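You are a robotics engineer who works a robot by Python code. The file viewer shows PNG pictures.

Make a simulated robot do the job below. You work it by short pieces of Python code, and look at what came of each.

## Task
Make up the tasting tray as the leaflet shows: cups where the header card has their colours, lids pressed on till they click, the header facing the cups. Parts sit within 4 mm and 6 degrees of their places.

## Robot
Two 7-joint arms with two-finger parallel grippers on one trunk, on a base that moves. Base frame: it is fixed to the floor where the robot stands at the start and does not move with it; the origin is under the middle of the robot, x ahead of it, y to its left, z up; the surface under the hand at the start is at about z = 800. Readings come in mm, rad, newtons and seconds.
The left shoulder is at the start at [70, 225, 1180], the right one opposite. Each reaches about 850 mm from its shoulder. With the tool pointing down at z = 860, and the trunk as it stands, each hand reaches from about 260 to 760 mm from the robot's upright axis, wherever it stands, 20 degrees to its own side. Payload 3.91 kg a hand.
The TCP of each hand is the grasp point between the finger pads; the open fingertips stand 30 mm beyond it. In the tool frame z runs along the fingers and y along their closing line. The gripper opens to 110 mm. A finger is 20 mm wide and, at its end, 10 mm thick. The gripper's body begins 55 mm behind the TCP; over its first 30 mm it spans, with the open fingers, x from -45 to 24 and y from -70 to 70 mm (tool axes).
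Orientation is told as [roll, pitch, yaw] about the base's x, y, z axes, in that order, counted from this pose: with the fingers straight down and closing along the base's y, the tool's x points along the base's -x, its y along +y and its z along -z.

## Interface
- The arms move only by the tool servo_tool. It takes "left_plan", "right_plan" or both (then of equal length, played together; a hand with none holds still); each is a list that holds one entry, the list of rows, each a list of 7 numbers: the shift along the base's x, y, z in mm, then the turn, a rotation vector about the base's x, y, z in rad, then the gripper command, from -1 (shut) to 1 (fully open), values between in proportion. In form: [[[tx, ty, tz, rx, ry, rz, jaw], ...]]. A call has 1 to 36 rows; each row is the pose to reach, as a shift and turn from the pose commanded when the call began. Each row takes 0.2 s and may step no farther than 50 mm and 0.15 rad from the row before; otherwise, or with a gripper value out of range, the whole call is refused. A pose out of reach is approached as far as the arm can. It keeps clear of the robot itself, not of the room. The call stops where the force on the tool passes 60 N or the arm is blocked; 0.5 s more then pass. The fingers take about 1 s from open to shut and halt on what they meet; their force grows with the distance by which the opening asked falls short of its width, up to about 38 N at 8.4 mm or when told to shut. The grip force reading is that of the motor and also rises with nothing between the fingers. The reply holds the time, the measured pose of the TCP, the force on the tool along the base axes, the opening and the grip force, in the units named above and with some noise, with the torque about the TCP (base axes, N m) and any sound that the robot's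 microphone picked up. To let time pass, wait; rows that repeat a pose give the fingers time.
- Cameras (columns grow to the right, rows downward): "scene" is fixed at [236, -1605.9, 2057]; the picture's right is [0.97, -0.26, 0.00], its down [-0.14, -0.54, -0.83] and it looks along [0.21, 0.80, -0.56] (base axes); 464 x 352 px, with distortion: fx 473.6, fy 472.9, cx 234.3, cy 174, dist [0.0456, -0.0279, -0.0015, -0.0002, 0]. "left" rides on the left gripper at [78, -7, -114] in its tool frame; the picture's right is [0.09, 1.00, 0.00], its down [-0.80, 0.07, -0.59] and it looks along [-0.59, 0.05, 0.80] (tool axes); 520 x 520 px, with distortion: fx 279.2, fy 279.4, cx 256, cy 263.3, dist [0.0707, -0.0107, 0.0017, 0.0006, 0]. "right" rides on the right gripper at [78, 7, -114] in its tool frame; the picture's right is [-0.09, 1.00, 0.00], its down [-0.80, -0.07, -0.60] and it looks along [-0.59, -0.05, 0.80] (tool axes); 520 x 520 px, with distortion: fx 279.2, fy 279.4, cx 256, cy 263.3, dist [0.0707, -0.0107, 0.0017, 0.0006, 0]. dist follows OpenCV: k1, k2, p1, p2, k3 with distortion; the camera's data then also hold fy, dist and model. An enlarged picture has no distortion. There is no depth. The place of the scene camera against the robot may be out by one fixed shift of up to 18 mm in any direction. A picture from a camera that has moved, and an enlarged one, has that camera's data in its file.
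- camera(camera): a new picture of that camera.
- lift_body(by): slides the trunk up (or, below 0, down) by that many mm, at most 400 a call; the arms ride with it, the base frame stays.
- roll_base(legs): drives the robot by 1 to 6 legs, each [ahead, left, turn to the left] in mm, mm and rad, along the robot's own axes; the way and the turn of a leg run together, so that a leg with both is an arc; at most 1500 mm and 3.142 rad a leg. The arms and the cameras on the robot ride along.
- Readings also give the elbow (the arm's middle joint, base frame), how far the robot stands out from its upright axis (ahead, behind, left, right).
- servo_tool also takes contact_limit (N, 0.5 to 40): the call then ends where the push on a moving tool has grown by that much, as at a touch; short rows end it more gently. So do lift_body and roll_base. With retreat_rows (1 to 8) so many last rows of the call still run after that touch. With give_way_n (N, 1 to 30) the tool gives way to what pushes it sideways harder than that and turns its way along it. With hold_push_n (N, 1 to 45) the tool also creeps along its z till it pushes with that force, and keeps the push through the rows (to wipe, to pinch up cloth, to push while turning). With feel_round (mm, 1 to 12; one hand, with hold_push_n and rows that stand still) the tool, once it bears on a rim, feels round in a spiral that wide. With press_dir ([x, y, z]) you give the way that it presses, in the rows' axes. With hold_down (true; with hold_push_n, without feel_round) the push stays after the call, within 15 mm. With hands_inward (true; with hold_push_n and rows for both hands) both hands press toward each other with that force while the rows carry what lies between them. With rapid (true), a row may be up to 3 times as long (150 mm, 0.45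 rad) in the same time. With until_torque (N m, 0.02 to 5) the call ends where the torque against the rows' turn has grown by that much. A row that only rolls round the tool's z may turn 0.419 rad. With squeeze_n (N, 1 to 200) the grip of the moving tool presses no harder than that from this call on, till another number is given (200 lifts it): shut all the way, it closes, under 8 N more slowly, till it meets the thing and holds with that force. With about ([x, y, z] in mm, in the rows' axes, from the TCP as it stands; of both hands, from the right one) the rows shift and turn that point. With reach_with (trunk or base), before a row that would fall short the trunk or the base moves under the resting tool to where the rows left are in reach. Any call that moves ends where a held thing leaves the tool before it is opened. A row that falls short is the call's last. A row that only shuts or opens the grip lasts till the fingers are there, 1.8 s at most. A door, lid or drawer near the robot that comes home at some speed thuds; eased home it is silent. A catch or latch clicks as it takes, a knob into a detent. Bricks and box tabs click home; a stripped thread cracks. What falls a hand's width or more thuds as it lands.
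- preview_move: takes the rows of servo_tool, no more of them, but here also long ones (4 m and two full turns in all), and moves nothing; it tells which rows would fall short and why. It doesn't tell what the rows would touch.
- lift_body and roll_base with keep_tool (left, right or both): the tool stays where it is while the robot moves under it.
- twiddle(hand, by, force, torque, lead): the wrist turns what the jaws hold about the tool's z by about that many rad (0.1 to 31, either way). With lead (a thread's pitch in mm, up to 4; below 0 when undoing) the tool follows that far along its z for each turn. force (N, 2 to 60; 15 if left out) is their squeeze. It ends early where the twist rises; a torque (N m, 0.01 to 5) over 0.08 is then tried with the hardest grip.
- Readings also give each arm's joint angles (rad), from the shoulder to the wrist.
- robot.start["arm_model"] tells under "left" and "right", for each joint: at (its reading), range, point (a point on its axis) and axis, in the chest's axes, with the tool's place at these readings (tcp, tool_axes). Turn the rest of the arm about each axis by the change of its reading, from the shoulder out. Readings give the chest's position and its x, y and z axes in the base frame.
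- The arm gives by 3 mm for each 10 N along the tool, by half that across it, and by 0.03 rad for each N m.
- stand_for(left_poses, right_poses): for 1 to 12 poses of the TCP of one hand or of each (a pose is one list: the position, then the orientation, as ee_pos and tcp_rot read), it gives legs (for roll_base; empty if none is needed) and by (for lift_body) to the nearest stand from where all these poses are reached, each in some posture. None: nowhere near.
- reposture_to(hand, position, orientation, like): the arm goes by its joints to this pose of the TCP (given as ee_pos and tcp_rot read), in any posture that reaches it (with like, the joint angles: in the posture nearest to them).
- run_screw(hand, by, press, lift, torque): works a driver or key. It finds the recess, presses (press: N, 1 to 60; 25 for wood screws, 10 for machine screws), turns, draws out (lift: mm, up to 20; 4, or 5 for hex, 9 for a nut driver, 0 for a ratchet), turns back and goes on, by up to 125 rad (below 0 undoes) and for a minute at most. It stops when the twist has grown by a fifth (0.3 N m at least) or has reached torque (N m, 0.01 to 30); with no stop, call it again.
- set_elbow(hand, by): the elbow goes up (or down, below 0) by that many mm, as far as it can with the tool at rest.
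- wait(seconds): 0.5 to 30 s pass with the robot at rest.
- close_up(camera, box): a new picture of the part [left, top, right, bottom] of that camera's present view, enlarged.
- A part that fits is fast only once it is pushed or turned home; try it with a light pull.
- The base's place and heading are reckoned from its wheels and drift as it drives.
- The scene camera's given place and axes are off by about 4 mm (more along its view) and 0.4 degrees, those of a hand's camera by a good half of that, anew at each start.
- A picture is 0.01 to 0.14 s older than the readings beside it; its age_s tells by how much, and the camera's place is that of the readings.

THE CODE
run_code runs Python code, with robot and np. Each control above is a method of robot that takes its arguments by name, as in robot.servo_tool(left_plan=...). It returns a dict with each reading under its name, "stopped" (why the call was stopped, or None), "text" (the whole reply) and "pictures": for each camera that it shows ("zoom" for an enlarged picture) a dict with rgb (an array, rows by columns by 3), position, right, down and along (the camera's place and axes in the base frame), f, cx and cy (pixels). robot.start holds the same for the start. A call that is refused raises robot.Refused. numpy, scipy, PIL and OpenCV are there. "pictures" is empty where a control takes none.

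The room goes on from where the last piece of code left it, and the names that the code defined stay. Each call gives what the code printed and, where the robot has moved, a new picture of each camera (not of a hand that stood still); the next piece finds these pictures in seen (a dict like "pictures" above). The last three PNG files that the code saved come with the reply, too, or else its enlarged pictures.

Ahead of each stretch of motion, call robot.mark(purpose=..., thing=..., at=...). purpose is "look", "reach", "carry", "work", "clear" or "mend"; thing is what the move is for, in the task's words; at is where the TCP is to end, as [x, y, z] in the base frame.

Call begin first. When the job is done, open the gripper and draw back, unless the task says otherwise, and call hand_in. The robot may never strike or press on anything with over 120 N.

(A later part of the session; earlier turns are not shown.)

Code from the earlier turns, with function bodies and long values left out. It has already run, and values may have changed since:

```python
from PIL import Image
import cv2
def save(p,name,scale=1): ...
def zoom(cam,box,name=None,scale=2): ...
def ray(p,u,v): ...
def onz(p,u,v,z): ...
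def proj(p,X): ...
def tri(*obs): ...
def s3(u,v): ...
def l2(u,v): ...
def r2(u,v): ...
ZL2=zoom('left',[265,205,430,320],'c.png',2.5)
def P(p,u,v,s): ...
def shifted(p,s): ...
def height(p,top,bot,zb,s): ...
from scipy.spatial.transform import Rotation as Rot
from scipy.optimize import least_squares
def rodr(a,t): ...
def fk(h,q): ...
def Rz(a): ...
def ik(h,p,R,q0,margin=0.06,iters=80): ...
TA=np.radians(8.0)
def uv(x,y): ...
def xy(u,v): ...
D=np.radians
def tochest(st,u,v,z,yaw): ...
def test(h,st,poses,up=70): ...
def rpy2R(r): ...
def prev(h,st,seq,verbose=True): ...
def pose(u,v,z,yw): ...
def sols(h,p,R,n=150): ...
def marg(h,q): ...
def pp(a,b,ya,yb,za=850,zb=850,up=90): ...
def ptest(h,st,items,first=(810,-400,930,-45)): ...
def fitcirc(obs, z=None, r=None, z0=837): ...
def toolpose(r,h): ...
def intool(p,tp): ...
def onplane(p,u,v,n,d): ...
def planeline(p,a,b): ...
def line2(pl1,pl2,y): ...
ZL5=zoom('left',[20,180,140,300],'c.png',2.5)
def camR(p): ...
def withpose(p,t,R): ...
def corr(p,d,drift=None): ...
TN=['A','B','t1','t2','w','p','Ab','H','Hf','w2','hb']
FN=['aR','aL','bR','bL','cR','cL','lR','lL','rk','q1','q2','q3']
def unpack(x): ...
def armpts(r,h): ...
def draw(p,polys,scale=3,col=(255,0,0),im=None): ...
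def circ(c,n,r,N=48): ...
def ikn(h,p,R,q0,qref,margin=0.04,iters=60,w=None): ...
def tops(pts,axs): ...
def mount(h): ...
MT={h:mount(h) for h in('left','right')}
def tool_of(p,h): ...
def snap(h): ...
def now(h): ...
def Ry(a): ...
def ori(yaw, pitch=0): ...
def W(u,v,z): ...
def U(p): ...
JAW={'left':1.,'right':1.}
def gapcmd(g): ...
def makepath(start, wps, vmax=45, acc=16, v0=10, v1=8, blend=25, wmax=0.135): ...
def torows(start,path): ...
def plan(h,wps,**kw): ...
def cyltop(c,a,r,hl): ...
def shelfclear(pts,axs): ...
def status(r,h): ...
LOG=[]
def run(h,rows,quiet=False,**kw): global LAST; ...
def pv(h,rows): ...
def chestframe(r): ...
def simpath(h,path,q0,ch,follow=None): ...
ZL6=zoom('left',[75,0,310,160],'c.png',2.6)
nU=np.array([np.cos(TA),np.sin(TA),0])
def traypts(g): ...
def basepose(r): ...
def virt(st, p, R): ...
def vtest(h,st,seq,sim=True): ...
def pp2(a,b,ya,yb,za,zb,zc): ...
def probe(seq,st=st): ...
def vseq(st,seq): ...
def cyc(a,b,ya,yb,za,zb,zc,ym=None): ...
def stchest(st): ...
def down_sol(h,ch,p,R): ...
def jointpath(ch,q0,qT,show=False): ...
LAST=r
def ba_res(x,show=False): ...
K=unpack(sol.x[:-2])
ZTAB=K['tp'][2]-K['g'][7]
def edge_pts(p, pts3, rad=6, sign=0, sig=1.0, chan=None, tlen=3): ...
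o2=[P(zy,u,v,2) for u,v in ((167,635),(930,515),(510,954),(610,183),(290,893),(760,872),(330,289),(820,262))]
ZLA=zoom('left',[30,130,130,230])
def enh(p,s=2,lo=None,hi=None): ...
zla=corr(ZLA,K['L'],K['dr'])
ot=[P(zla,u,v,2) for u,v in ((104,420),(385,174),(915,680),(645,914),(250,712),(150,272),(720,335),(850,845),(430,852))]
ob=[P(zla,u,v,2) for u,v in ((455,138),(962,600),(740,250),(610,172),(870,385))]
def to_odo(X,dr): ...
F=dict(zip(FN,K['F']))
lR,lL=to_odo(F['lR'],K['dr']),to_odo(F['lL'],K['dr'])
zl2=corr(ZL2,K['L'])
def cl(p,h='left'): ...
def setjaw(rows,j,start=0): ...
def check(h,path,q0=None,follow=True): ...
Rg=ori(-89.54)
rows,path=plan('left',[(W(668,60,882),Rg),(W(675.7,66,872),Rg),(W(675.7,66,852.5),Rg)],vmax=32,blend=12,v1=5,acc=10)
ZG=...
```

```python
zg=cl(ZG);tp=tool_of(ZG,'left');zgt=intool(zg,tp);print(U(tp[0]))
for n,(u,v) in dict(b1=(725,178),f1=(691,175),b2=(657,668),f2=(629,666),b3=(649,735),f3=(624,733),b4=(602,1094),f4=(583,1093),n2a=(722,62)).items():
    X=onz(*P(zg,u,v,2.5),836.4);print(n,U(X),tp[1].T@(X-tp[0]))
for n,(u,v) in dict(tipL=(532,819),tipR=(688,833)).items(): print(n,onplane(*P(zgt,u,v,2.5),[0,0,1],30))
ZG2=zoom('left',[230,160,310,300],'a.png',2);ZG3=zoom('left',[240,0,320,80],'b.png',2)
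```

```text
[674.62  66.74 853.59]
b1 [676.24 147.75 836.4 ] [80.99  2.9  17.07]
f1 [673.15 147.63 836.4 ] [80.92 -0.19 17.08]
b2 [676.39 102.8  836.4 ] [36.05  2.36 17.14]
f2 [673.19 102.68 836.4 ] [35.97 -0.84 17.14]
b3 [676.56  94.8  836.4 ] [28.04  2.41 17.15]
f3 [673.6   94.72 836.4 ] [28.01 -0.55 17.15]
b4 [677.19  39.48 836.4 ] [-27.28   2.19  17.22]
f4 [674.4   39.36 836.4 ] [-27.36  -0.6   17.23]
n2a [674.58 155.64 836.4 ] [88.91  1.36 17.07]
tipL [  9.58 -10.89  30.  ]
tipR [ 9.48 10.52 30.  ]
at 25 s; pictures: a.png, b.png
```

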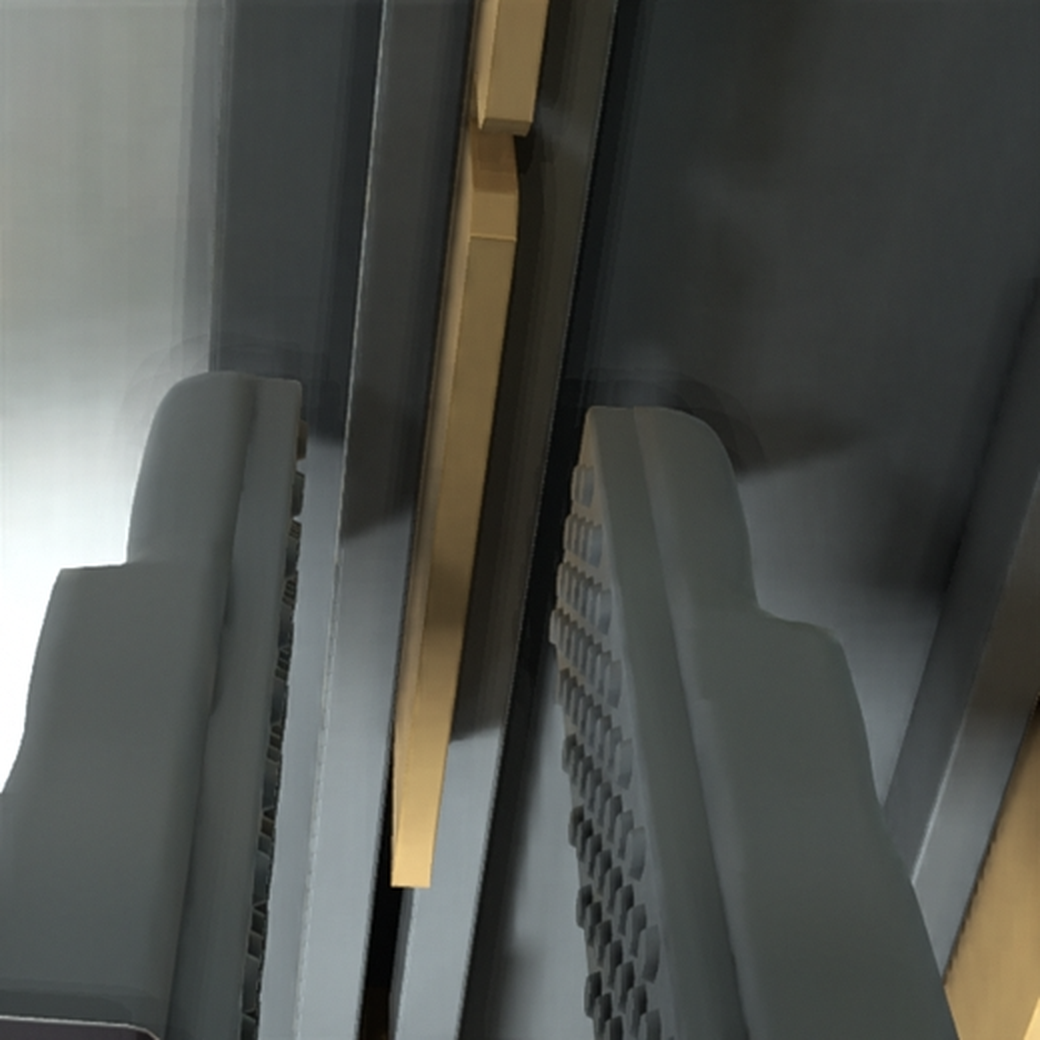

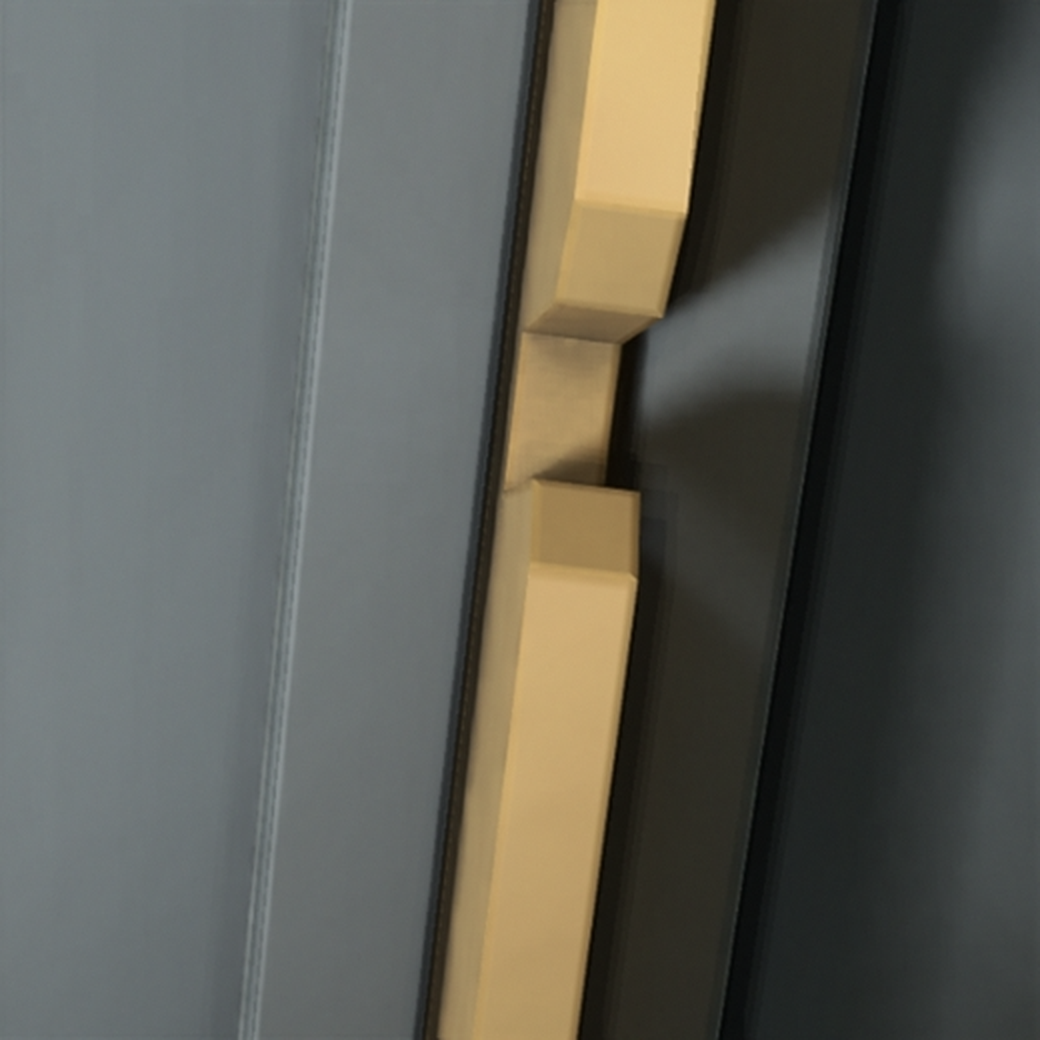

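```python
p0,R0_=now('left');j=JAW['left']
d=Rz(TA)@np.array([0.95,0,-0.6]);w=D(-0.3)
rows=[[*map(float,d),0,0,float(w),gapcmd(10)],[*map(float,d),0,0,float(w),-1],[*map(float,d),0,0,float(w),-1]]
r=run('left',rows,squeeze_n=30)
ZG4=zoom('left',[200,0,340,280],'a.png',2.5)
```

```text
left t=25.8 uvz=[673.48  66.17 852.96] rpy=[ -0.29  -0.29 -89.65] F=[-0.3, 0.3, 0.2] M=[-0.01, -0.02, 0.03] gap=1.8 grip=38.0
   q=[0.096, 0.017, 0.567, 1.726, -0.138, -1.82, -1.752] elbow=[336. -37. 975.] chestz=1273.5 shelf=78 stopped=None
   !! ["left joints allow a turn about the tool's z of: [1.92, -1.396]"]
   mean force [-0.38, -0.02, -0.23]
at 26 s; pictures: scene, left, a.png
```

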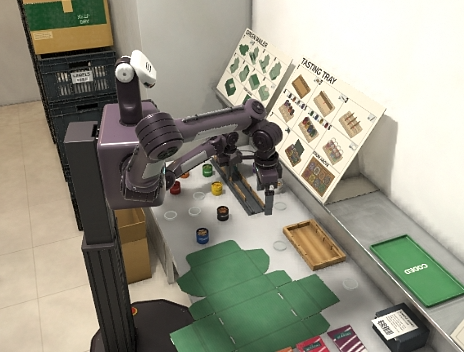

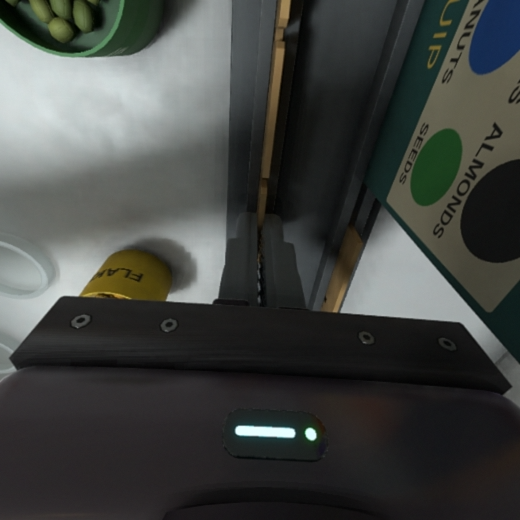

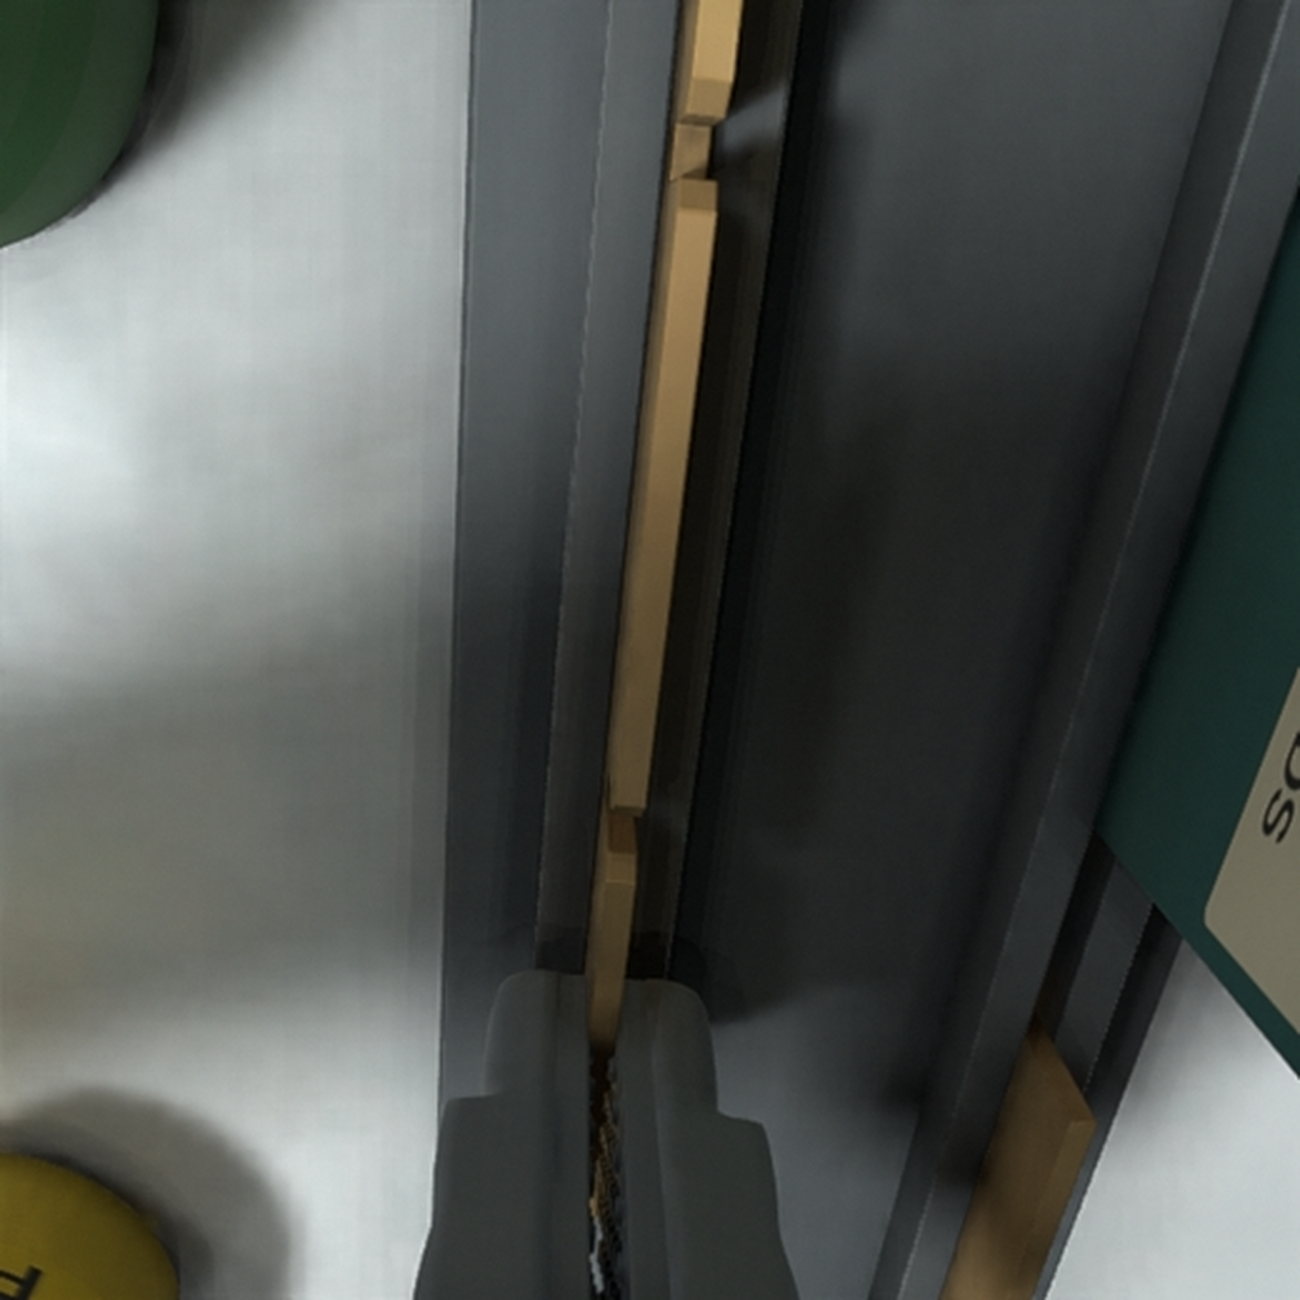

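```python
class Cmd:
    def __init__(s): s.S=[]
    def add(s,p,R): s.S.append([np.array(p,float),np.array(R)]);s.S=s.S[-12:]
    def move(s,row):
        Q=Rot.from_rotvec(row[3:6]).as_matrix()
        for k in s.S: k[0]=k[0]+np.array(row[:3]);k[1]=Q@k[1]
    def get(s): return np.mean([k[0] for k in s.S],0),Rot.from_matrix([k[1] for k in s.S]).mean().as_matrix()
CMD={'left':Cmd(),'right':Cmd()}
def camnow(h): return tool_of(snap(h),h)
def observe(h,r,reset=False):
    if reset: CMD[h]=Cmd()
    CMD[h].add(*toolpose(r,h));CMD[h].add(*camnow(h))
c=CMD['left'];c.add(*LOG[-2][1]);c.add(*LOG[-2][2]);c.move(rows[-1]);observe('left',LAST)
def now(h): return CMD[h].get()
def run(h,rows,quiet=False,**kw):
    global LAST
    r=robot.servo_tool(**{h+'_plan':[rows]},**kw);LAST=r
    if r['stopped'] or 'out of reach' in r['text']: observe(h,r,True)
    else: CMD[h].move(rows[-1]);observe(h,r)
    JAW[h]=rows[-1][6]
    LOG.append((h,toolpose(r,h),camnow(h),r[h+'_joint angles']))
    if not quiet: status(r,h)
    return r
print([U(k[0]) for k in c.S],U(now('left')[0]))
def vt(st,seq): return vtest('left',st,seq)
def cyc2(a,b,ya,yb,za,zb,zc,via=()):
    fa=(min(a[0],650),a[1]) if not via else via;fb=(650,b[1])
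    return [(650,-400,885,-135),(*fa,885,ya),(*a,885,ya),(*a,za,ya),(*a,890,ya),(*fa,890,ya),(650,-300,895,yb),(*fb,zc,yb),(*b,zc,yb),(*b,zb,yb)]
items=[('long',[(650,-555,902,-90),(808,-552,885,-90),(808,-552,857,-90)]),('sA',cyc2((677,-80),(790,-414),-90,-180,853,858,893)),('sB',cyc2((732,-10),(790,-522),-90,-180,853,858,893)),
('purple',cyc2((838,92),(815,-387),-50,-135,866,874,908,(680,-30))),('white',cyc2((846,-86),(815,-441),-45,-135,866,874,908)),('orange',cyc2((503,191),(815,-495),-40,-135,866,874,908)),('black',cyc2((555,-169),(815,-549),-90,-135,866,874,908)),
('red',cyc2((426,86),(761,-387),-30,-135,866,874,908)),('green',cyc2((608,160),(761,-549),-45,-135,866,874,908)),('yellow',cyc2((596,7),(761,-441),-60,-135,866,874,908)),('blue',cyc2((430,-268),(761,-495),-120,-135,866,874,908))]
for sh,su0,sv0,cz in ((-19,385,-245,1273),(-15,370,-255,1273),(-15,360,-245,1273)):
    ax=np.array([su0,sv0,0])-Rz(D(sh))@np.array([70,225,0]);st=(ax[0],ax[1],sh,cz);print(st)
    for n,seq in items:
        t=vt(st,seq)
        if t: print('   ',n,t)
```

```text
[array([674.05,  65.06, 852.9 ]), array([675.57,  66.74, 852.99]), array([675.52,  65.73, 853.  ]), array([673.48,  66.17, 852.96])] [674.66  65.92 852.96]
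(np.float64(245.56086495518755), np.float64(-434.9519086978453), -19, 1273)
    red  row 7 (row 7: the arm would meet the robot's body; short by 367.0 mm and 1.501 rad; another posture of the arm reaches the last p
    blue  row 2, 3, 4, 5, 6, 7, 8 (row 2: the arm would meet the robot's body; short by 103.0 mm and 0.105 rad; another posture of the arm 
(np.float64(244.15090701169805), np.float64(-454.2159777578639), -15, 1273)
    blue  row 2, 3, 4, 5, 6, 7 (row 2: joint 4, 5 at its end ; short by 68.0 mm and 0.07 rad; another posture of the 
(np.float64(234.15090701169805), np.float64(-444.2159777578639), -15, 1273)
    blue  row 2, 3, 4, 5, 6, 7 (row 2: joint 4 at its end ; short by 60.0 mm and 0.07 rad; another posture of the arm
at 26 s; pictures: scene
```

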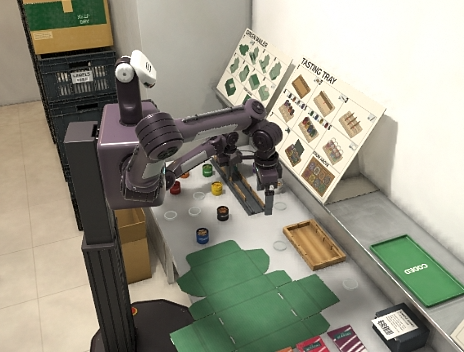

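```python
ST=(248.7,-429,-16,1273)
bad=[(n,vt(ST,seq)) for n,seq in items if n!='blue'];print([b for b in bad if b[1]])
p0,R0_=now('left')
pe,Re=virt(ST,W(640,-552,901),ori(-89.5));pe[2]=901;print(U(pe))
rows,path=plan('left',[(p0+[0,0,44],R0_),(W(660,20,902),R0_),(pe,Re)],blend=12,v0=8,acc=12)
check('left',path)
if pv('left',rows) and not any(b[1] for b in bad):
    robot.mark(purpose='carry',thing='long divider',at=list(map(float,W(806,-552,857))))
    r=run('left',rows)
    ZH=zoom('left',[200,0,340,280],'a.png',2.5)
```

```text
[]
[ 560.14 -346.5   901.  ]
sim ok True J6 -1.97 -1.84 J5 -0.14 -0.03 shelf 34 end q [ 0.13 -0.1  -0.58  1.78 -0.03 -1.94 -0.66]
15 rows: every row is in reach
left t=29.9 uvz=[ 560.38 -346.77  900.63] rpy=[ -0.05  -0.06 -87.39] F=[0.2, 0.2, -0.5] M=[-0.01, 0.01, -0.02] gap=1.8 grip=38.0
   q=[0.126, -0.077, -0.6, 1.796, 0.03, -1.937, -0.709] elbow=[332. -89. 978.] chestz=1273.5 shelf=108 stopped=None
   !! ["left joints allow a turn about the tool's z of: [0.524, 0.0]"]
at 30 s; pictures: scene, left, a.png
```

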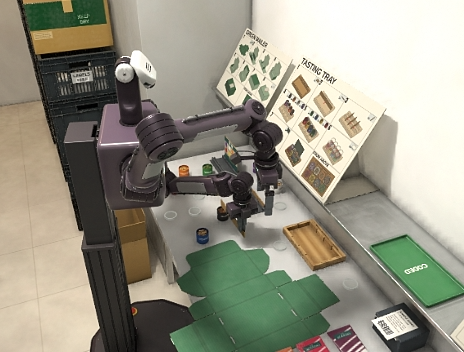

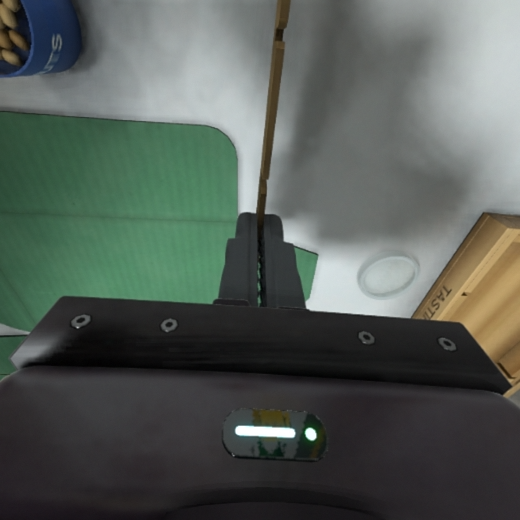

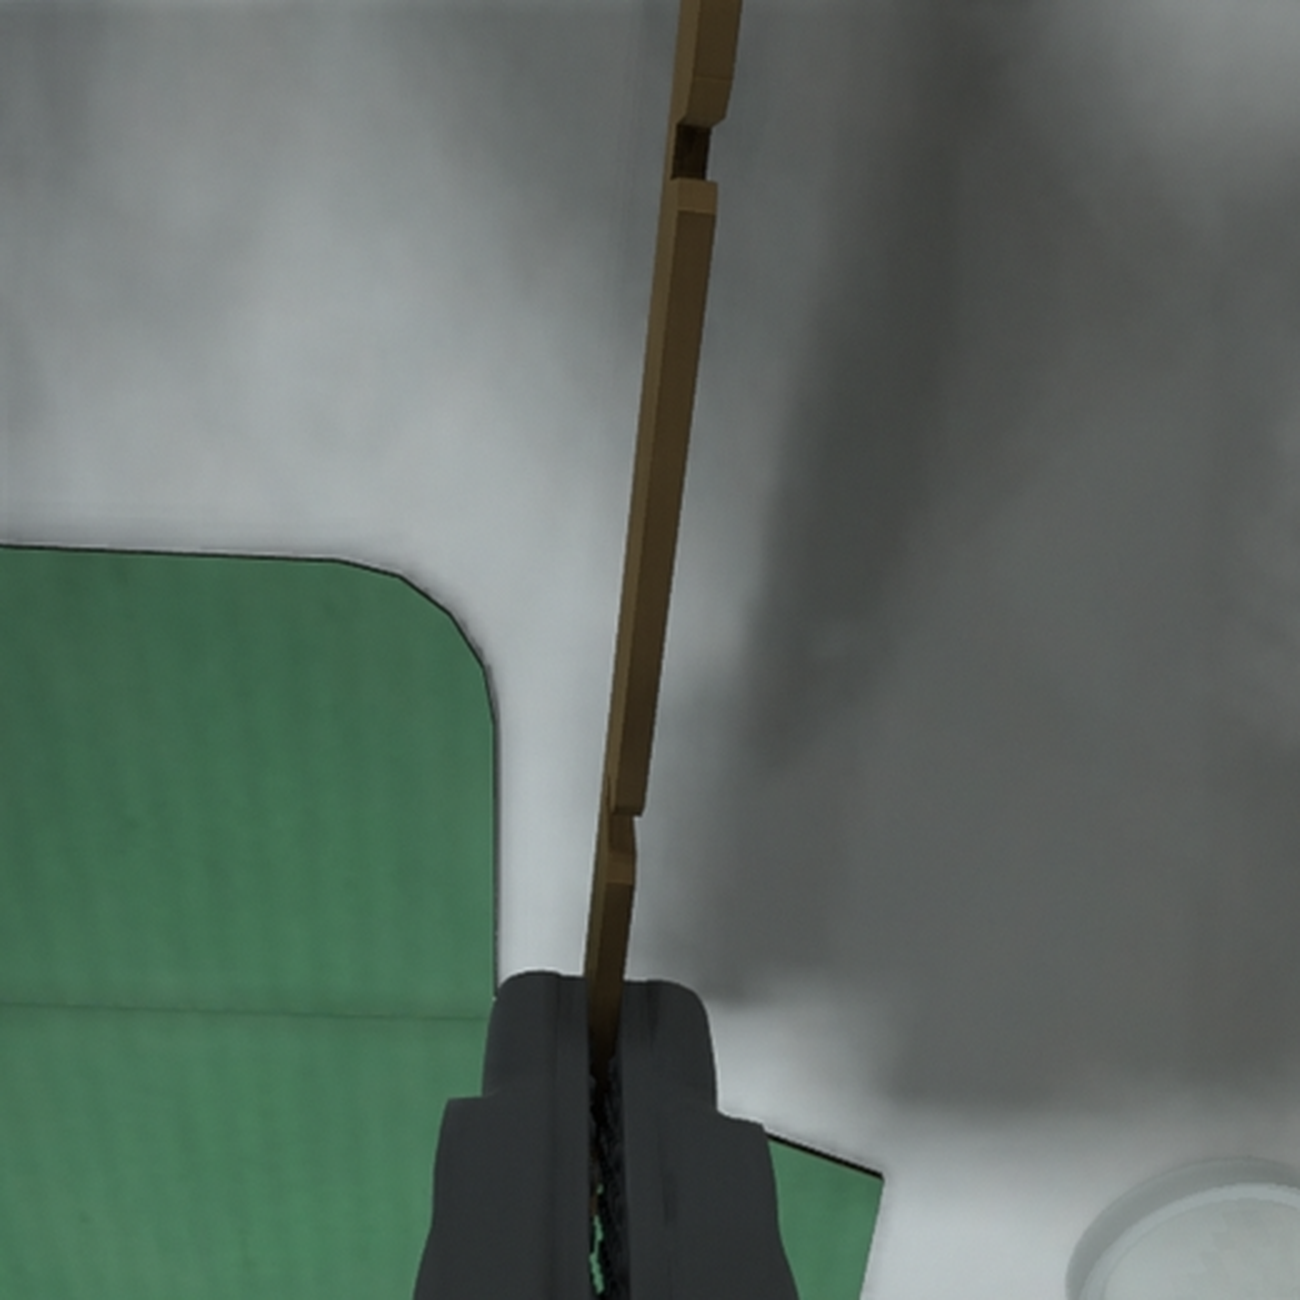

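```python
def legto(st):
    b,h=basepose(LAST);th=TA+D(st[2])-h
    d=Rz(-h)@(W(st[0],st[1],0)-b);leg=(Rz(-th/2)@d)[:2]/np.sinc(th/2/np.pi)
    return [float(leg[0]),float(leg[1]),float(th)]
leg=legto(ST);print(leg)
r=robot.roll_base(legs=[leg]);LAST=r;observe('left',r,True);observe('right',r,True);status(r,'left');print(r['robot x, y, heading'])
ZS4=zoom('scene',[250,180,370,290],'a.png',3)
```

```text
[130.4075690727061, -162.24456435913456, -0.03862634015954636]
left t=32.1 uvz=[ 638.68 -551.21  900.05] rpy=[  0.15   0.1  -89.79] F=[1.2, -0.7, -0.4] M=[0.02, -0.05, 0.03] gap=1.8 grip=37.2
   q=[0.127, -0.072, -0.609, 1.799, 0.03, -1.939, -0.7] elbow=[ 423. -284.  977.] chestz=1272.7 shelf=43 stopped=None
[306.5, -394.3, -0.149]
at 32 s; pictures: scene, right, left, a.png
```

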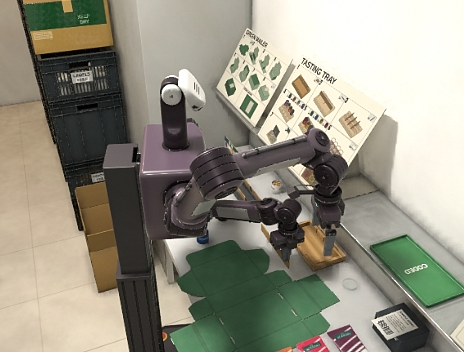

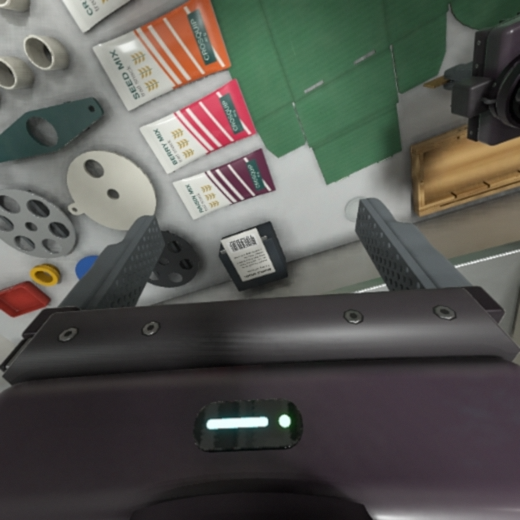

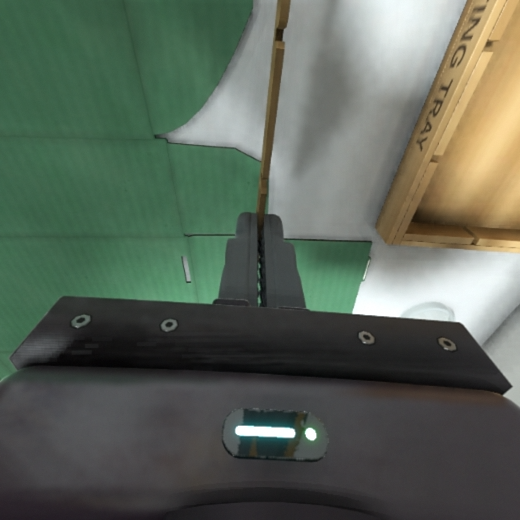

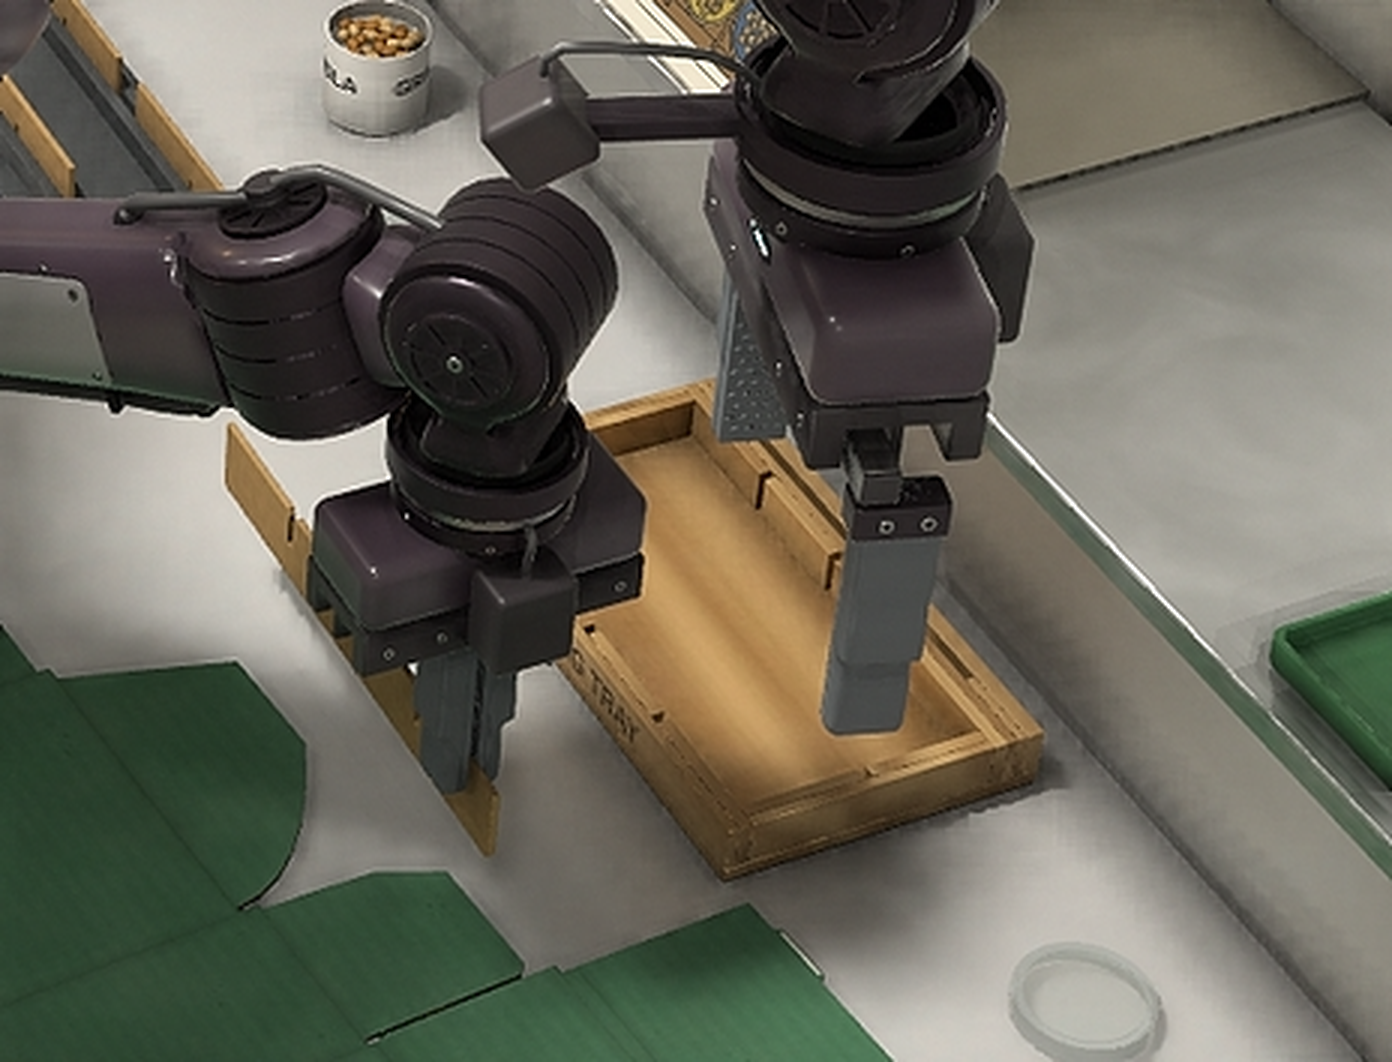

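```python
def truemount(h):
    c,Rm=MT[h];d=K['L'] if h=='left' else K['R'];return c+Rm@d[:3],Rm@Rot.from_rotvec(d[3:]).as_matrix()
TM={h:truemount(h) for h in('left','right')}
def vw(p,h='left',tp=None):
    t,R=now(h) if tp is None else tp;c,Rm=TM[h];return withpose(p,t+R@c,R@Rm)
def vtool(p,h='left'): return withpose(p,*TM[h])
G=dict(zip(TN,K['g']));G.update(hd=31.,td=3.,rc=24.3,hc=44.,rl=26.3,hl=7.5)
STATE=dict(long=False,short=set(),cups={},lids=set())
def cell(i,j): return np.array([(G['p']/2)*(1 if i==0 else -1),G['p']*(1.5-j),0])   # i=0 back row; j=0 left
def seg(a,b,step=3.,trim=0.8):
    a=np.array(a,float);b=np.array(b,float);L=np.linalg.norm(b-a);n=max(3,int(L/step));t=np.linspace(trim/L,1-trim/L,n);return a+t[:,None]*(b-a)
def tray_edges(g):
    A,B,t1,t2,w,p,Ab,H,Hf,w2,hb=[g[k] for k in TN];F=-A-t1-t2;O=B+t1+t2;h=w/2;hs=A+t1+t2;E=[]
    for a,b in (((F,-O,0),(F,O,0)),((Ab,-O,0),(Ab,O,0)),((F,O,0),(Ab,O,0)),((F,-O,0),(Ab,-O,0))): E.append((a,b,4.))
    bs=[-B,-p-h,-p+h,-h,h,p-h,p+h,B]
    for s in(-1,1):
        for i in range(0,8,2): E.append(((s*A,bs[i],0),(s*A,bs[i+1],0),4.))
        for b in bs[1:-1]: E.append(((s*A,b,0),(s*(A+t1),b,0),1.2))
        for a0,a1 in((-A,-h),(h,A)): E.append(((a0,s*B,0),(a1,s*B,0),4.))
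        for a in(-h,h): E.append(((a,s*B,0),(a,s*(B+t1),0),1.2))
        for b in bs[1:-1]: E.append(((s*A,b,-1),(s*A,b,-Hf+1),2.5))
        for a in(-h,h): E.append(((a,s*B,-1),(a,s*B,-Hf+1),2.5))
    E.append(((hs,-hb,0),(hs,hb,0),5.));E.append(((hs+w2,-hb,0),(hs+w2,hb,0),5.))
    for s in(-1,1): E.append(((hs,s*hb,0),(hs+w2,s*hb,0),1.))
    return E
def hitbox(o,X,lo,hi):
    d=X-o;d=np.where(np.abs(d)<1e-9,1e-9,d);t1=(np.array(lo)-o)/d;t2=(np.array(hi)-o)/d
    tn=np.minimum(t1,t2).max(1);tf=np.maximum(t1,t2).min(1);return (tn<tf)&(tf>0)&(tn<1-1e-4)
def hitcyl(o,X,c,r,z0,z1):
    d=X-o;ta=(z0-o[2])/d[:,2];tb=(z1-o[2])/d[:,2];lo=np.clip(np.minimum(ta,tb),0,1-1e-4);hi=np.clip(np.maximum(ta,tb),0,1-1e-4)
    t=np.clip(((c[:2]-o[:2])*d[:,:2]).sum(1)/(d[:,:2]**2).sum(1),lo,hi)
    return (hi>lo)&(np.linalg.norm(o[:2]+t[:,None]*d[:,:2]-c[:2],axis=1)<r)
HELD={'left':None,'right':None}
def tool_hides(h,Xw,tp=None,gap=None,held=True,m=1.5):
    t,R=now(h) if tp is None else tp;X=(Xw-t)@R;o=TM[h][0];g=(LAST[h+'_finger_gap'] if gap is None else gap)/2
    hid=hitbox(o,X,(-45,-54,-100),(24.5+m/2,54,-61.5+m))
    for s in(-1,1):
        for z0,z1,th in((5,30,10),(-56,9,15),(-66,-50,17)):
            y=sorted((s*(g-m),s*(g+th+m)));hid|=hitbox(o,X,(-10-m-(2 if th>16 else 0),y[0],z0),(10+m+(2 if th>16 else 0),y[1],z1+m))
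    H_=HELD[h]
    if held and H_ is not None:
        hid|=hitbox(o,X,np.array(H_[1])-m,np.array(H_[2])+m) if H_[0]=='box' else hitcyl(o,X,np.array(H_[1]),H_[2]+m,H_[3]-m,H_[4]+m)
    return hid
def tray_hides(o,X,skipcup=None):
    A,B,t1,t2,w,p,Ab,H,Hf,w2,hb=[G[k] for k in TN];F=-A-t1-t2;O=B+t1+t2;e=0.3;hid=np.zeros(len(X),bool);top=G['hd']-Hf
    for lo,hi in(((F+e,-O+e,-H),(-A-e,O-e,-e)),((A+e,-O+e,-H),(Ab-e,O-e,-e)),((F+e,B+e,-H),(Ab-e,O-e,-e)),((F+e,-O+e,-H),(Ab-e,-B-e,-e))): hid|=hitbox(o,X,lo,hi)
    if STATE['long']: hid|=hitbox(o,X,(-3,-B-t1-1,-Hf),(3,B+t1+1,top+1))
    for k in STATE['short']: hid|=hitbox(o,X,(-A-t1-1,k*p-3,-Hf),(A+t1+1,k*p+3,top+1))
    for ij in STATE['cups']:
        if ij!=skipcup: hid|=hitcyl(o,X,cell(*ij),(G['rl'] if ij in STATE['lids'] else G['rc'])+1.5,-Hf,-Hf+G['hc']+(4 if ij in STATE['lids'] else 1))
    return hid
def trayR(x): return Rot.from_rotvec([x[4],x[5],0]).as_matrix()@Rz(x[3])
def fit_tray(views,x0,h='left',rads=(3,1.5,0.8,0.6),tilt=0.002,zsd=3,name=None,tp=None,gap=None,extra=None):
    x=np.r_[x0[:4],0,0].astype(float);E=[seg(a,b,s) for a,b,s in tray_edges(G)]+(extra or [])
    for rad in rads:
        M=[];R=trayR(x)
        for v in views:
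            o=R.T@(v['position']-x[:3]);mm=[]
            for X in E:
                Xw=X@R.T+x[:3];dep=(Xw-v['position'])@v['along']
                if dep.min()<20: continue
                vis=~tray_hides(o,X)&~tool_hides(h,Xw,tp,gap)
                q=proj(v,Xw);vis&=(q>3).all(1)&(q[:,0]<v['rgb'].shape[1]-4)&(q[:,1]<v['rgb'].shape[0]-4)
                if vis.sum()<2: continue
                sc=v['f']/dep.mean();e=edge_pts(v,Xw,rad=max(rad*sc,2),tlen=2)
                t=q[-1]-q[0];t/=np.linalg.norm(t);ok=vis&(e[:,2]>1.2)
                if ok.any(): mm.append(np.c_[X[ok],e[ok],np.tile([t[1],-t[0],sc],(ok.sum(),1))])
            M.append(np.concatenate(mm) if mm else np.zeros((0,9)))
        def res(x):
            R=trayR(x);out=[]
            for v,m in zip(views,M):
                if len(m): out.append(((proj(v,m[:,:3]@R.T+x[:3])-m[:,3:5])*m[:,6:8]).sum(1)/m[:,8]/0.25*np.minimum(m[:,5]/5,1))
            return np.r_[np.concatenate(out),3*x[4:]/tilt,3*(x[2]-x0[2])/zsd]
        s=least_squares(res,x,loss='cauchy',f_scale=max(rad/1.0,0.8),x_scale=[1,1,1,.01,.01,.01]);x=s.x
    r_=s.fun[:-3]*0.25;print('tray',U(x[:3]),'yaw %.2f'%np.degrees(x[3]-TA),'tilt',np.degrees(x[4:]),'n',len(r_),'inl %.2f med %.2f'%((np.abs(r_)<0.3).mean(),np.median(np.abs(r_))))
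    if name:
        ims=[]
        for v,m in zip(views,M):
            im=draw(v,[],2)
            for q in (proj(v,m[:,:3]@trayR(x).T+x[:3])+.5)*2-.5 if len(m) else []: cv2.circle(im,tuple(np.round(q*16).astype(int)),24,(255,0,0),-1,cv2.LINE_AA,4)
            ims.append(im)
        save(np.concatenate(ims,1),name)
    return x
HELD['left']=('box',(-28,-1.5,16.5),(197,1.5,47.5))
_ep=edge_pts
_blur={}
def edge_pts(p,pts3,rad=6,sign=0,sig=1.0,chan=None,tlen=3):
    key=(id(p['rgb']),sig)
    if key not in _blur:
        if len(_blur)>20: _blur.clear()
        _blur[key]=(p['rgb'],cv2.GaussianBlur(p['rgb'].astype(np.float32),(0,0),sig))
    im=_blur[key][1]
    q=proj(p,pts3);t=np.gradient(q,axis=0);t/=np.linalg.norm(t,axis=1)[:,None]+1e-9;n=np.c_[t[:,1],-t[:,0]]
    s=np.arange(-rad,rad+.01,0.25);tt=np.arange(-tlen,tlen+1)
    Gd=(q[:,None,None,:]+s[None,None,:,None]*n[:,None,None,:]+tt[None,:,None,None]*t[:,None,None,:]).astype(np.float32)
    ins=(Gd.min((1,2))>1).all(1)&(Gd[...,0].max((1,2))<im.shape[1]-2)&(Gd[...,1].max((1,2))<im.shape[0]-2)
    v=cv2.remap(im,Gd[...,0].reshape(-1,len(s)),Gd[...,1].reshape(-1,len(s)),cv2.INTER_LINEAR).reshape(len(q),len(tt),len(s),3).mean(1)
    g=np.gradient(v,0.25,axis=1);m=np.linalg.norm(g,axis=2) if sign==0 else sign*g.sum(2)/1.73
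    m=cv2.blur(m.astype(np.float32),(5,1));i=np.argmax(m,1);ok=ins&(i>=2)&(i<=len(s)-3);i=np.clip(i,1,len(s)-2);k=np.arange(len(q))
    a,b,c=m[k,i-1],m[k,i],m[k,i+1];d=a-2*b+c;o=s[i]+np.where(d<-1e-9,0.125*(a-c)/np.minimum(d,-1e-9),0)
    return np.c_[q+o[:,None]*n,np.where(ok,b,0)]
TRAY=np.r_[to_odo(K['tp'][:3],K['dr']),K['tp'][3]-K['dr'][2],0,0];print(U(TRAY[:3]),np.degrees(TRAY[3]-TA))
V=[vw(zoom('left',b)) for b in ([370,130,520,280],[390,0,520,130])]
x=fit_tray(V,TRAY,rads=(5,3,1.5,0.8,0.6),name='a.png')
```

```text
[ 806.24 -464.18  828.82] 0.5094481744428196
tray [ 806.86 -461.67  826.85] yaw -0.69 tilt [-0.    2.26] n 94 inl 0.89 med 0.14
at 32 s; pictures: none, as the robot has not moved
```

```python
def robust(r,c): return np.sign(r)*c*np.sqrt(np.log1p((r/c)**2))
def fit_tray(views,x0,h='left',rads=(3,1.5,0.8,0.6),tilt=0.002,zsd=3,name=None,tp=None,gap=None,extra=None):
    x=np.r_[x0[:4],0,0].astype(float);E=[seg(a,b,s) for a,b,s in tray_edges(G)]+(extra or [])
    for rad in rads:
        M=[];R=trayR(x)
        for v in views:
            o=R.T@(v['position']-x[:3]);mm=[]
            for X in E:
                Xw=X@R.T+x[:3];dep=(Xw-v['position'])@v['along']
                if dep.min()<20: continue
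                q=proj(v,Xw);vis=(q>3).all(1)&(q[:,0]<v['rgb'].shape[1]-4)&(q[:,1]<v['rgb'].shape[0]-4)
                if vis.sum()<2: continue
                vis&=~tray_hides(o,X)&~tool_hides(h,Xw,tp,gap)
                if vis.sum()<2: continue
                sc=v['f']/dep[vis].mean();e=edge_pts(v,Xw,rad=max(rad*sc,2),tlen=2)
                t=q[-1]-q[0];t/=np.linalg.norm(t);ok=vis&(e[:,2]>1.2)
                if ok.any(): mm.append(np.c_[X[ok],e[ok],np.tile([t[1],-t[0],sc],(ok.sum(),1))])
            M.append(np.concatenate(mm) if mm else np.zeros((0,9)))
        def raw(x):
            R=trayR(x);return np.concatenate([((proj(v,m[:,:3]@R.T+x[:3])-m[:,3:5])*m[:,6:8]).sum(1)/m[:,8] for v,m in zip(views,M) if len(m)])
        wt=np.concatenate([np.minimum(m[:,5]/5,1) for m in M])
        def res(x): return np.r_[robust(raw(x),rad/4)*wt/0.4,x[4:]/tilt,(x[2]-x0[2])/zsd]
        s=least_squares(res,x,x_scale=[1,1,1,.01,.01,.01]);x=s.x
    r_=raw(x);sd=np.sqrt(np.diag(np.linalg.inv(s.jac.T@s.jac)))
    print('tray',U(x[:3]),'yaw %.2f'%np.degrees(x[3]-TA),'tilt',np.degrees(x[4:]),'n',len(r_),'inl %.2f med %.2f'%((np.abs(r_)<0.3).mean(),np.median(np.abs(r_))),'sd',sd[:3],'%.2f'%np.degrees(sd[3]))
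    if name:
        ims=[];S_=2 if len(views)==1 else 1.3
        for v,m in zip(views,M):
            im=draw(v,[],S_)
            for q in (proj(v,m[:,:3]@trayR(x).T+x[:3])+.5)*S_-.5 if len(m) else []: cv2.circle(im,tuple(np.round(q*16).astype(int)),20,(255,0,0),-1,cv2.LINE_AA,4)
            ims.append(im)
        if len(ims)>2:
            ims+=[ims[0]*0]*(len(ims)%2);im=np.concatenate([np.concatenate(ims[i:i+2],1) for i in range(0,len(ims),2)],0)
        else: im=np.concatenate(ims,1)
        save(im,name)
    return x
x=fit_tray(V,TRAY,rads=(5,3,1.5,0.8,0.6),name='a.png')
save(draw(V[0],[np.array([a,b])@trayR(TRAY).T+TRAY[:3] for a,b,s in tray_edges(G)],2),'b.png')
```

```text
tray [ 812.37 -465.69  819.82] yaw 0.29 tilt [0.03 0.05] n 93 inl 0.77 med 0.11 sd [0.66 0.4  0.93] 0.12
at 32 s; pictures: a.png, b.png
```

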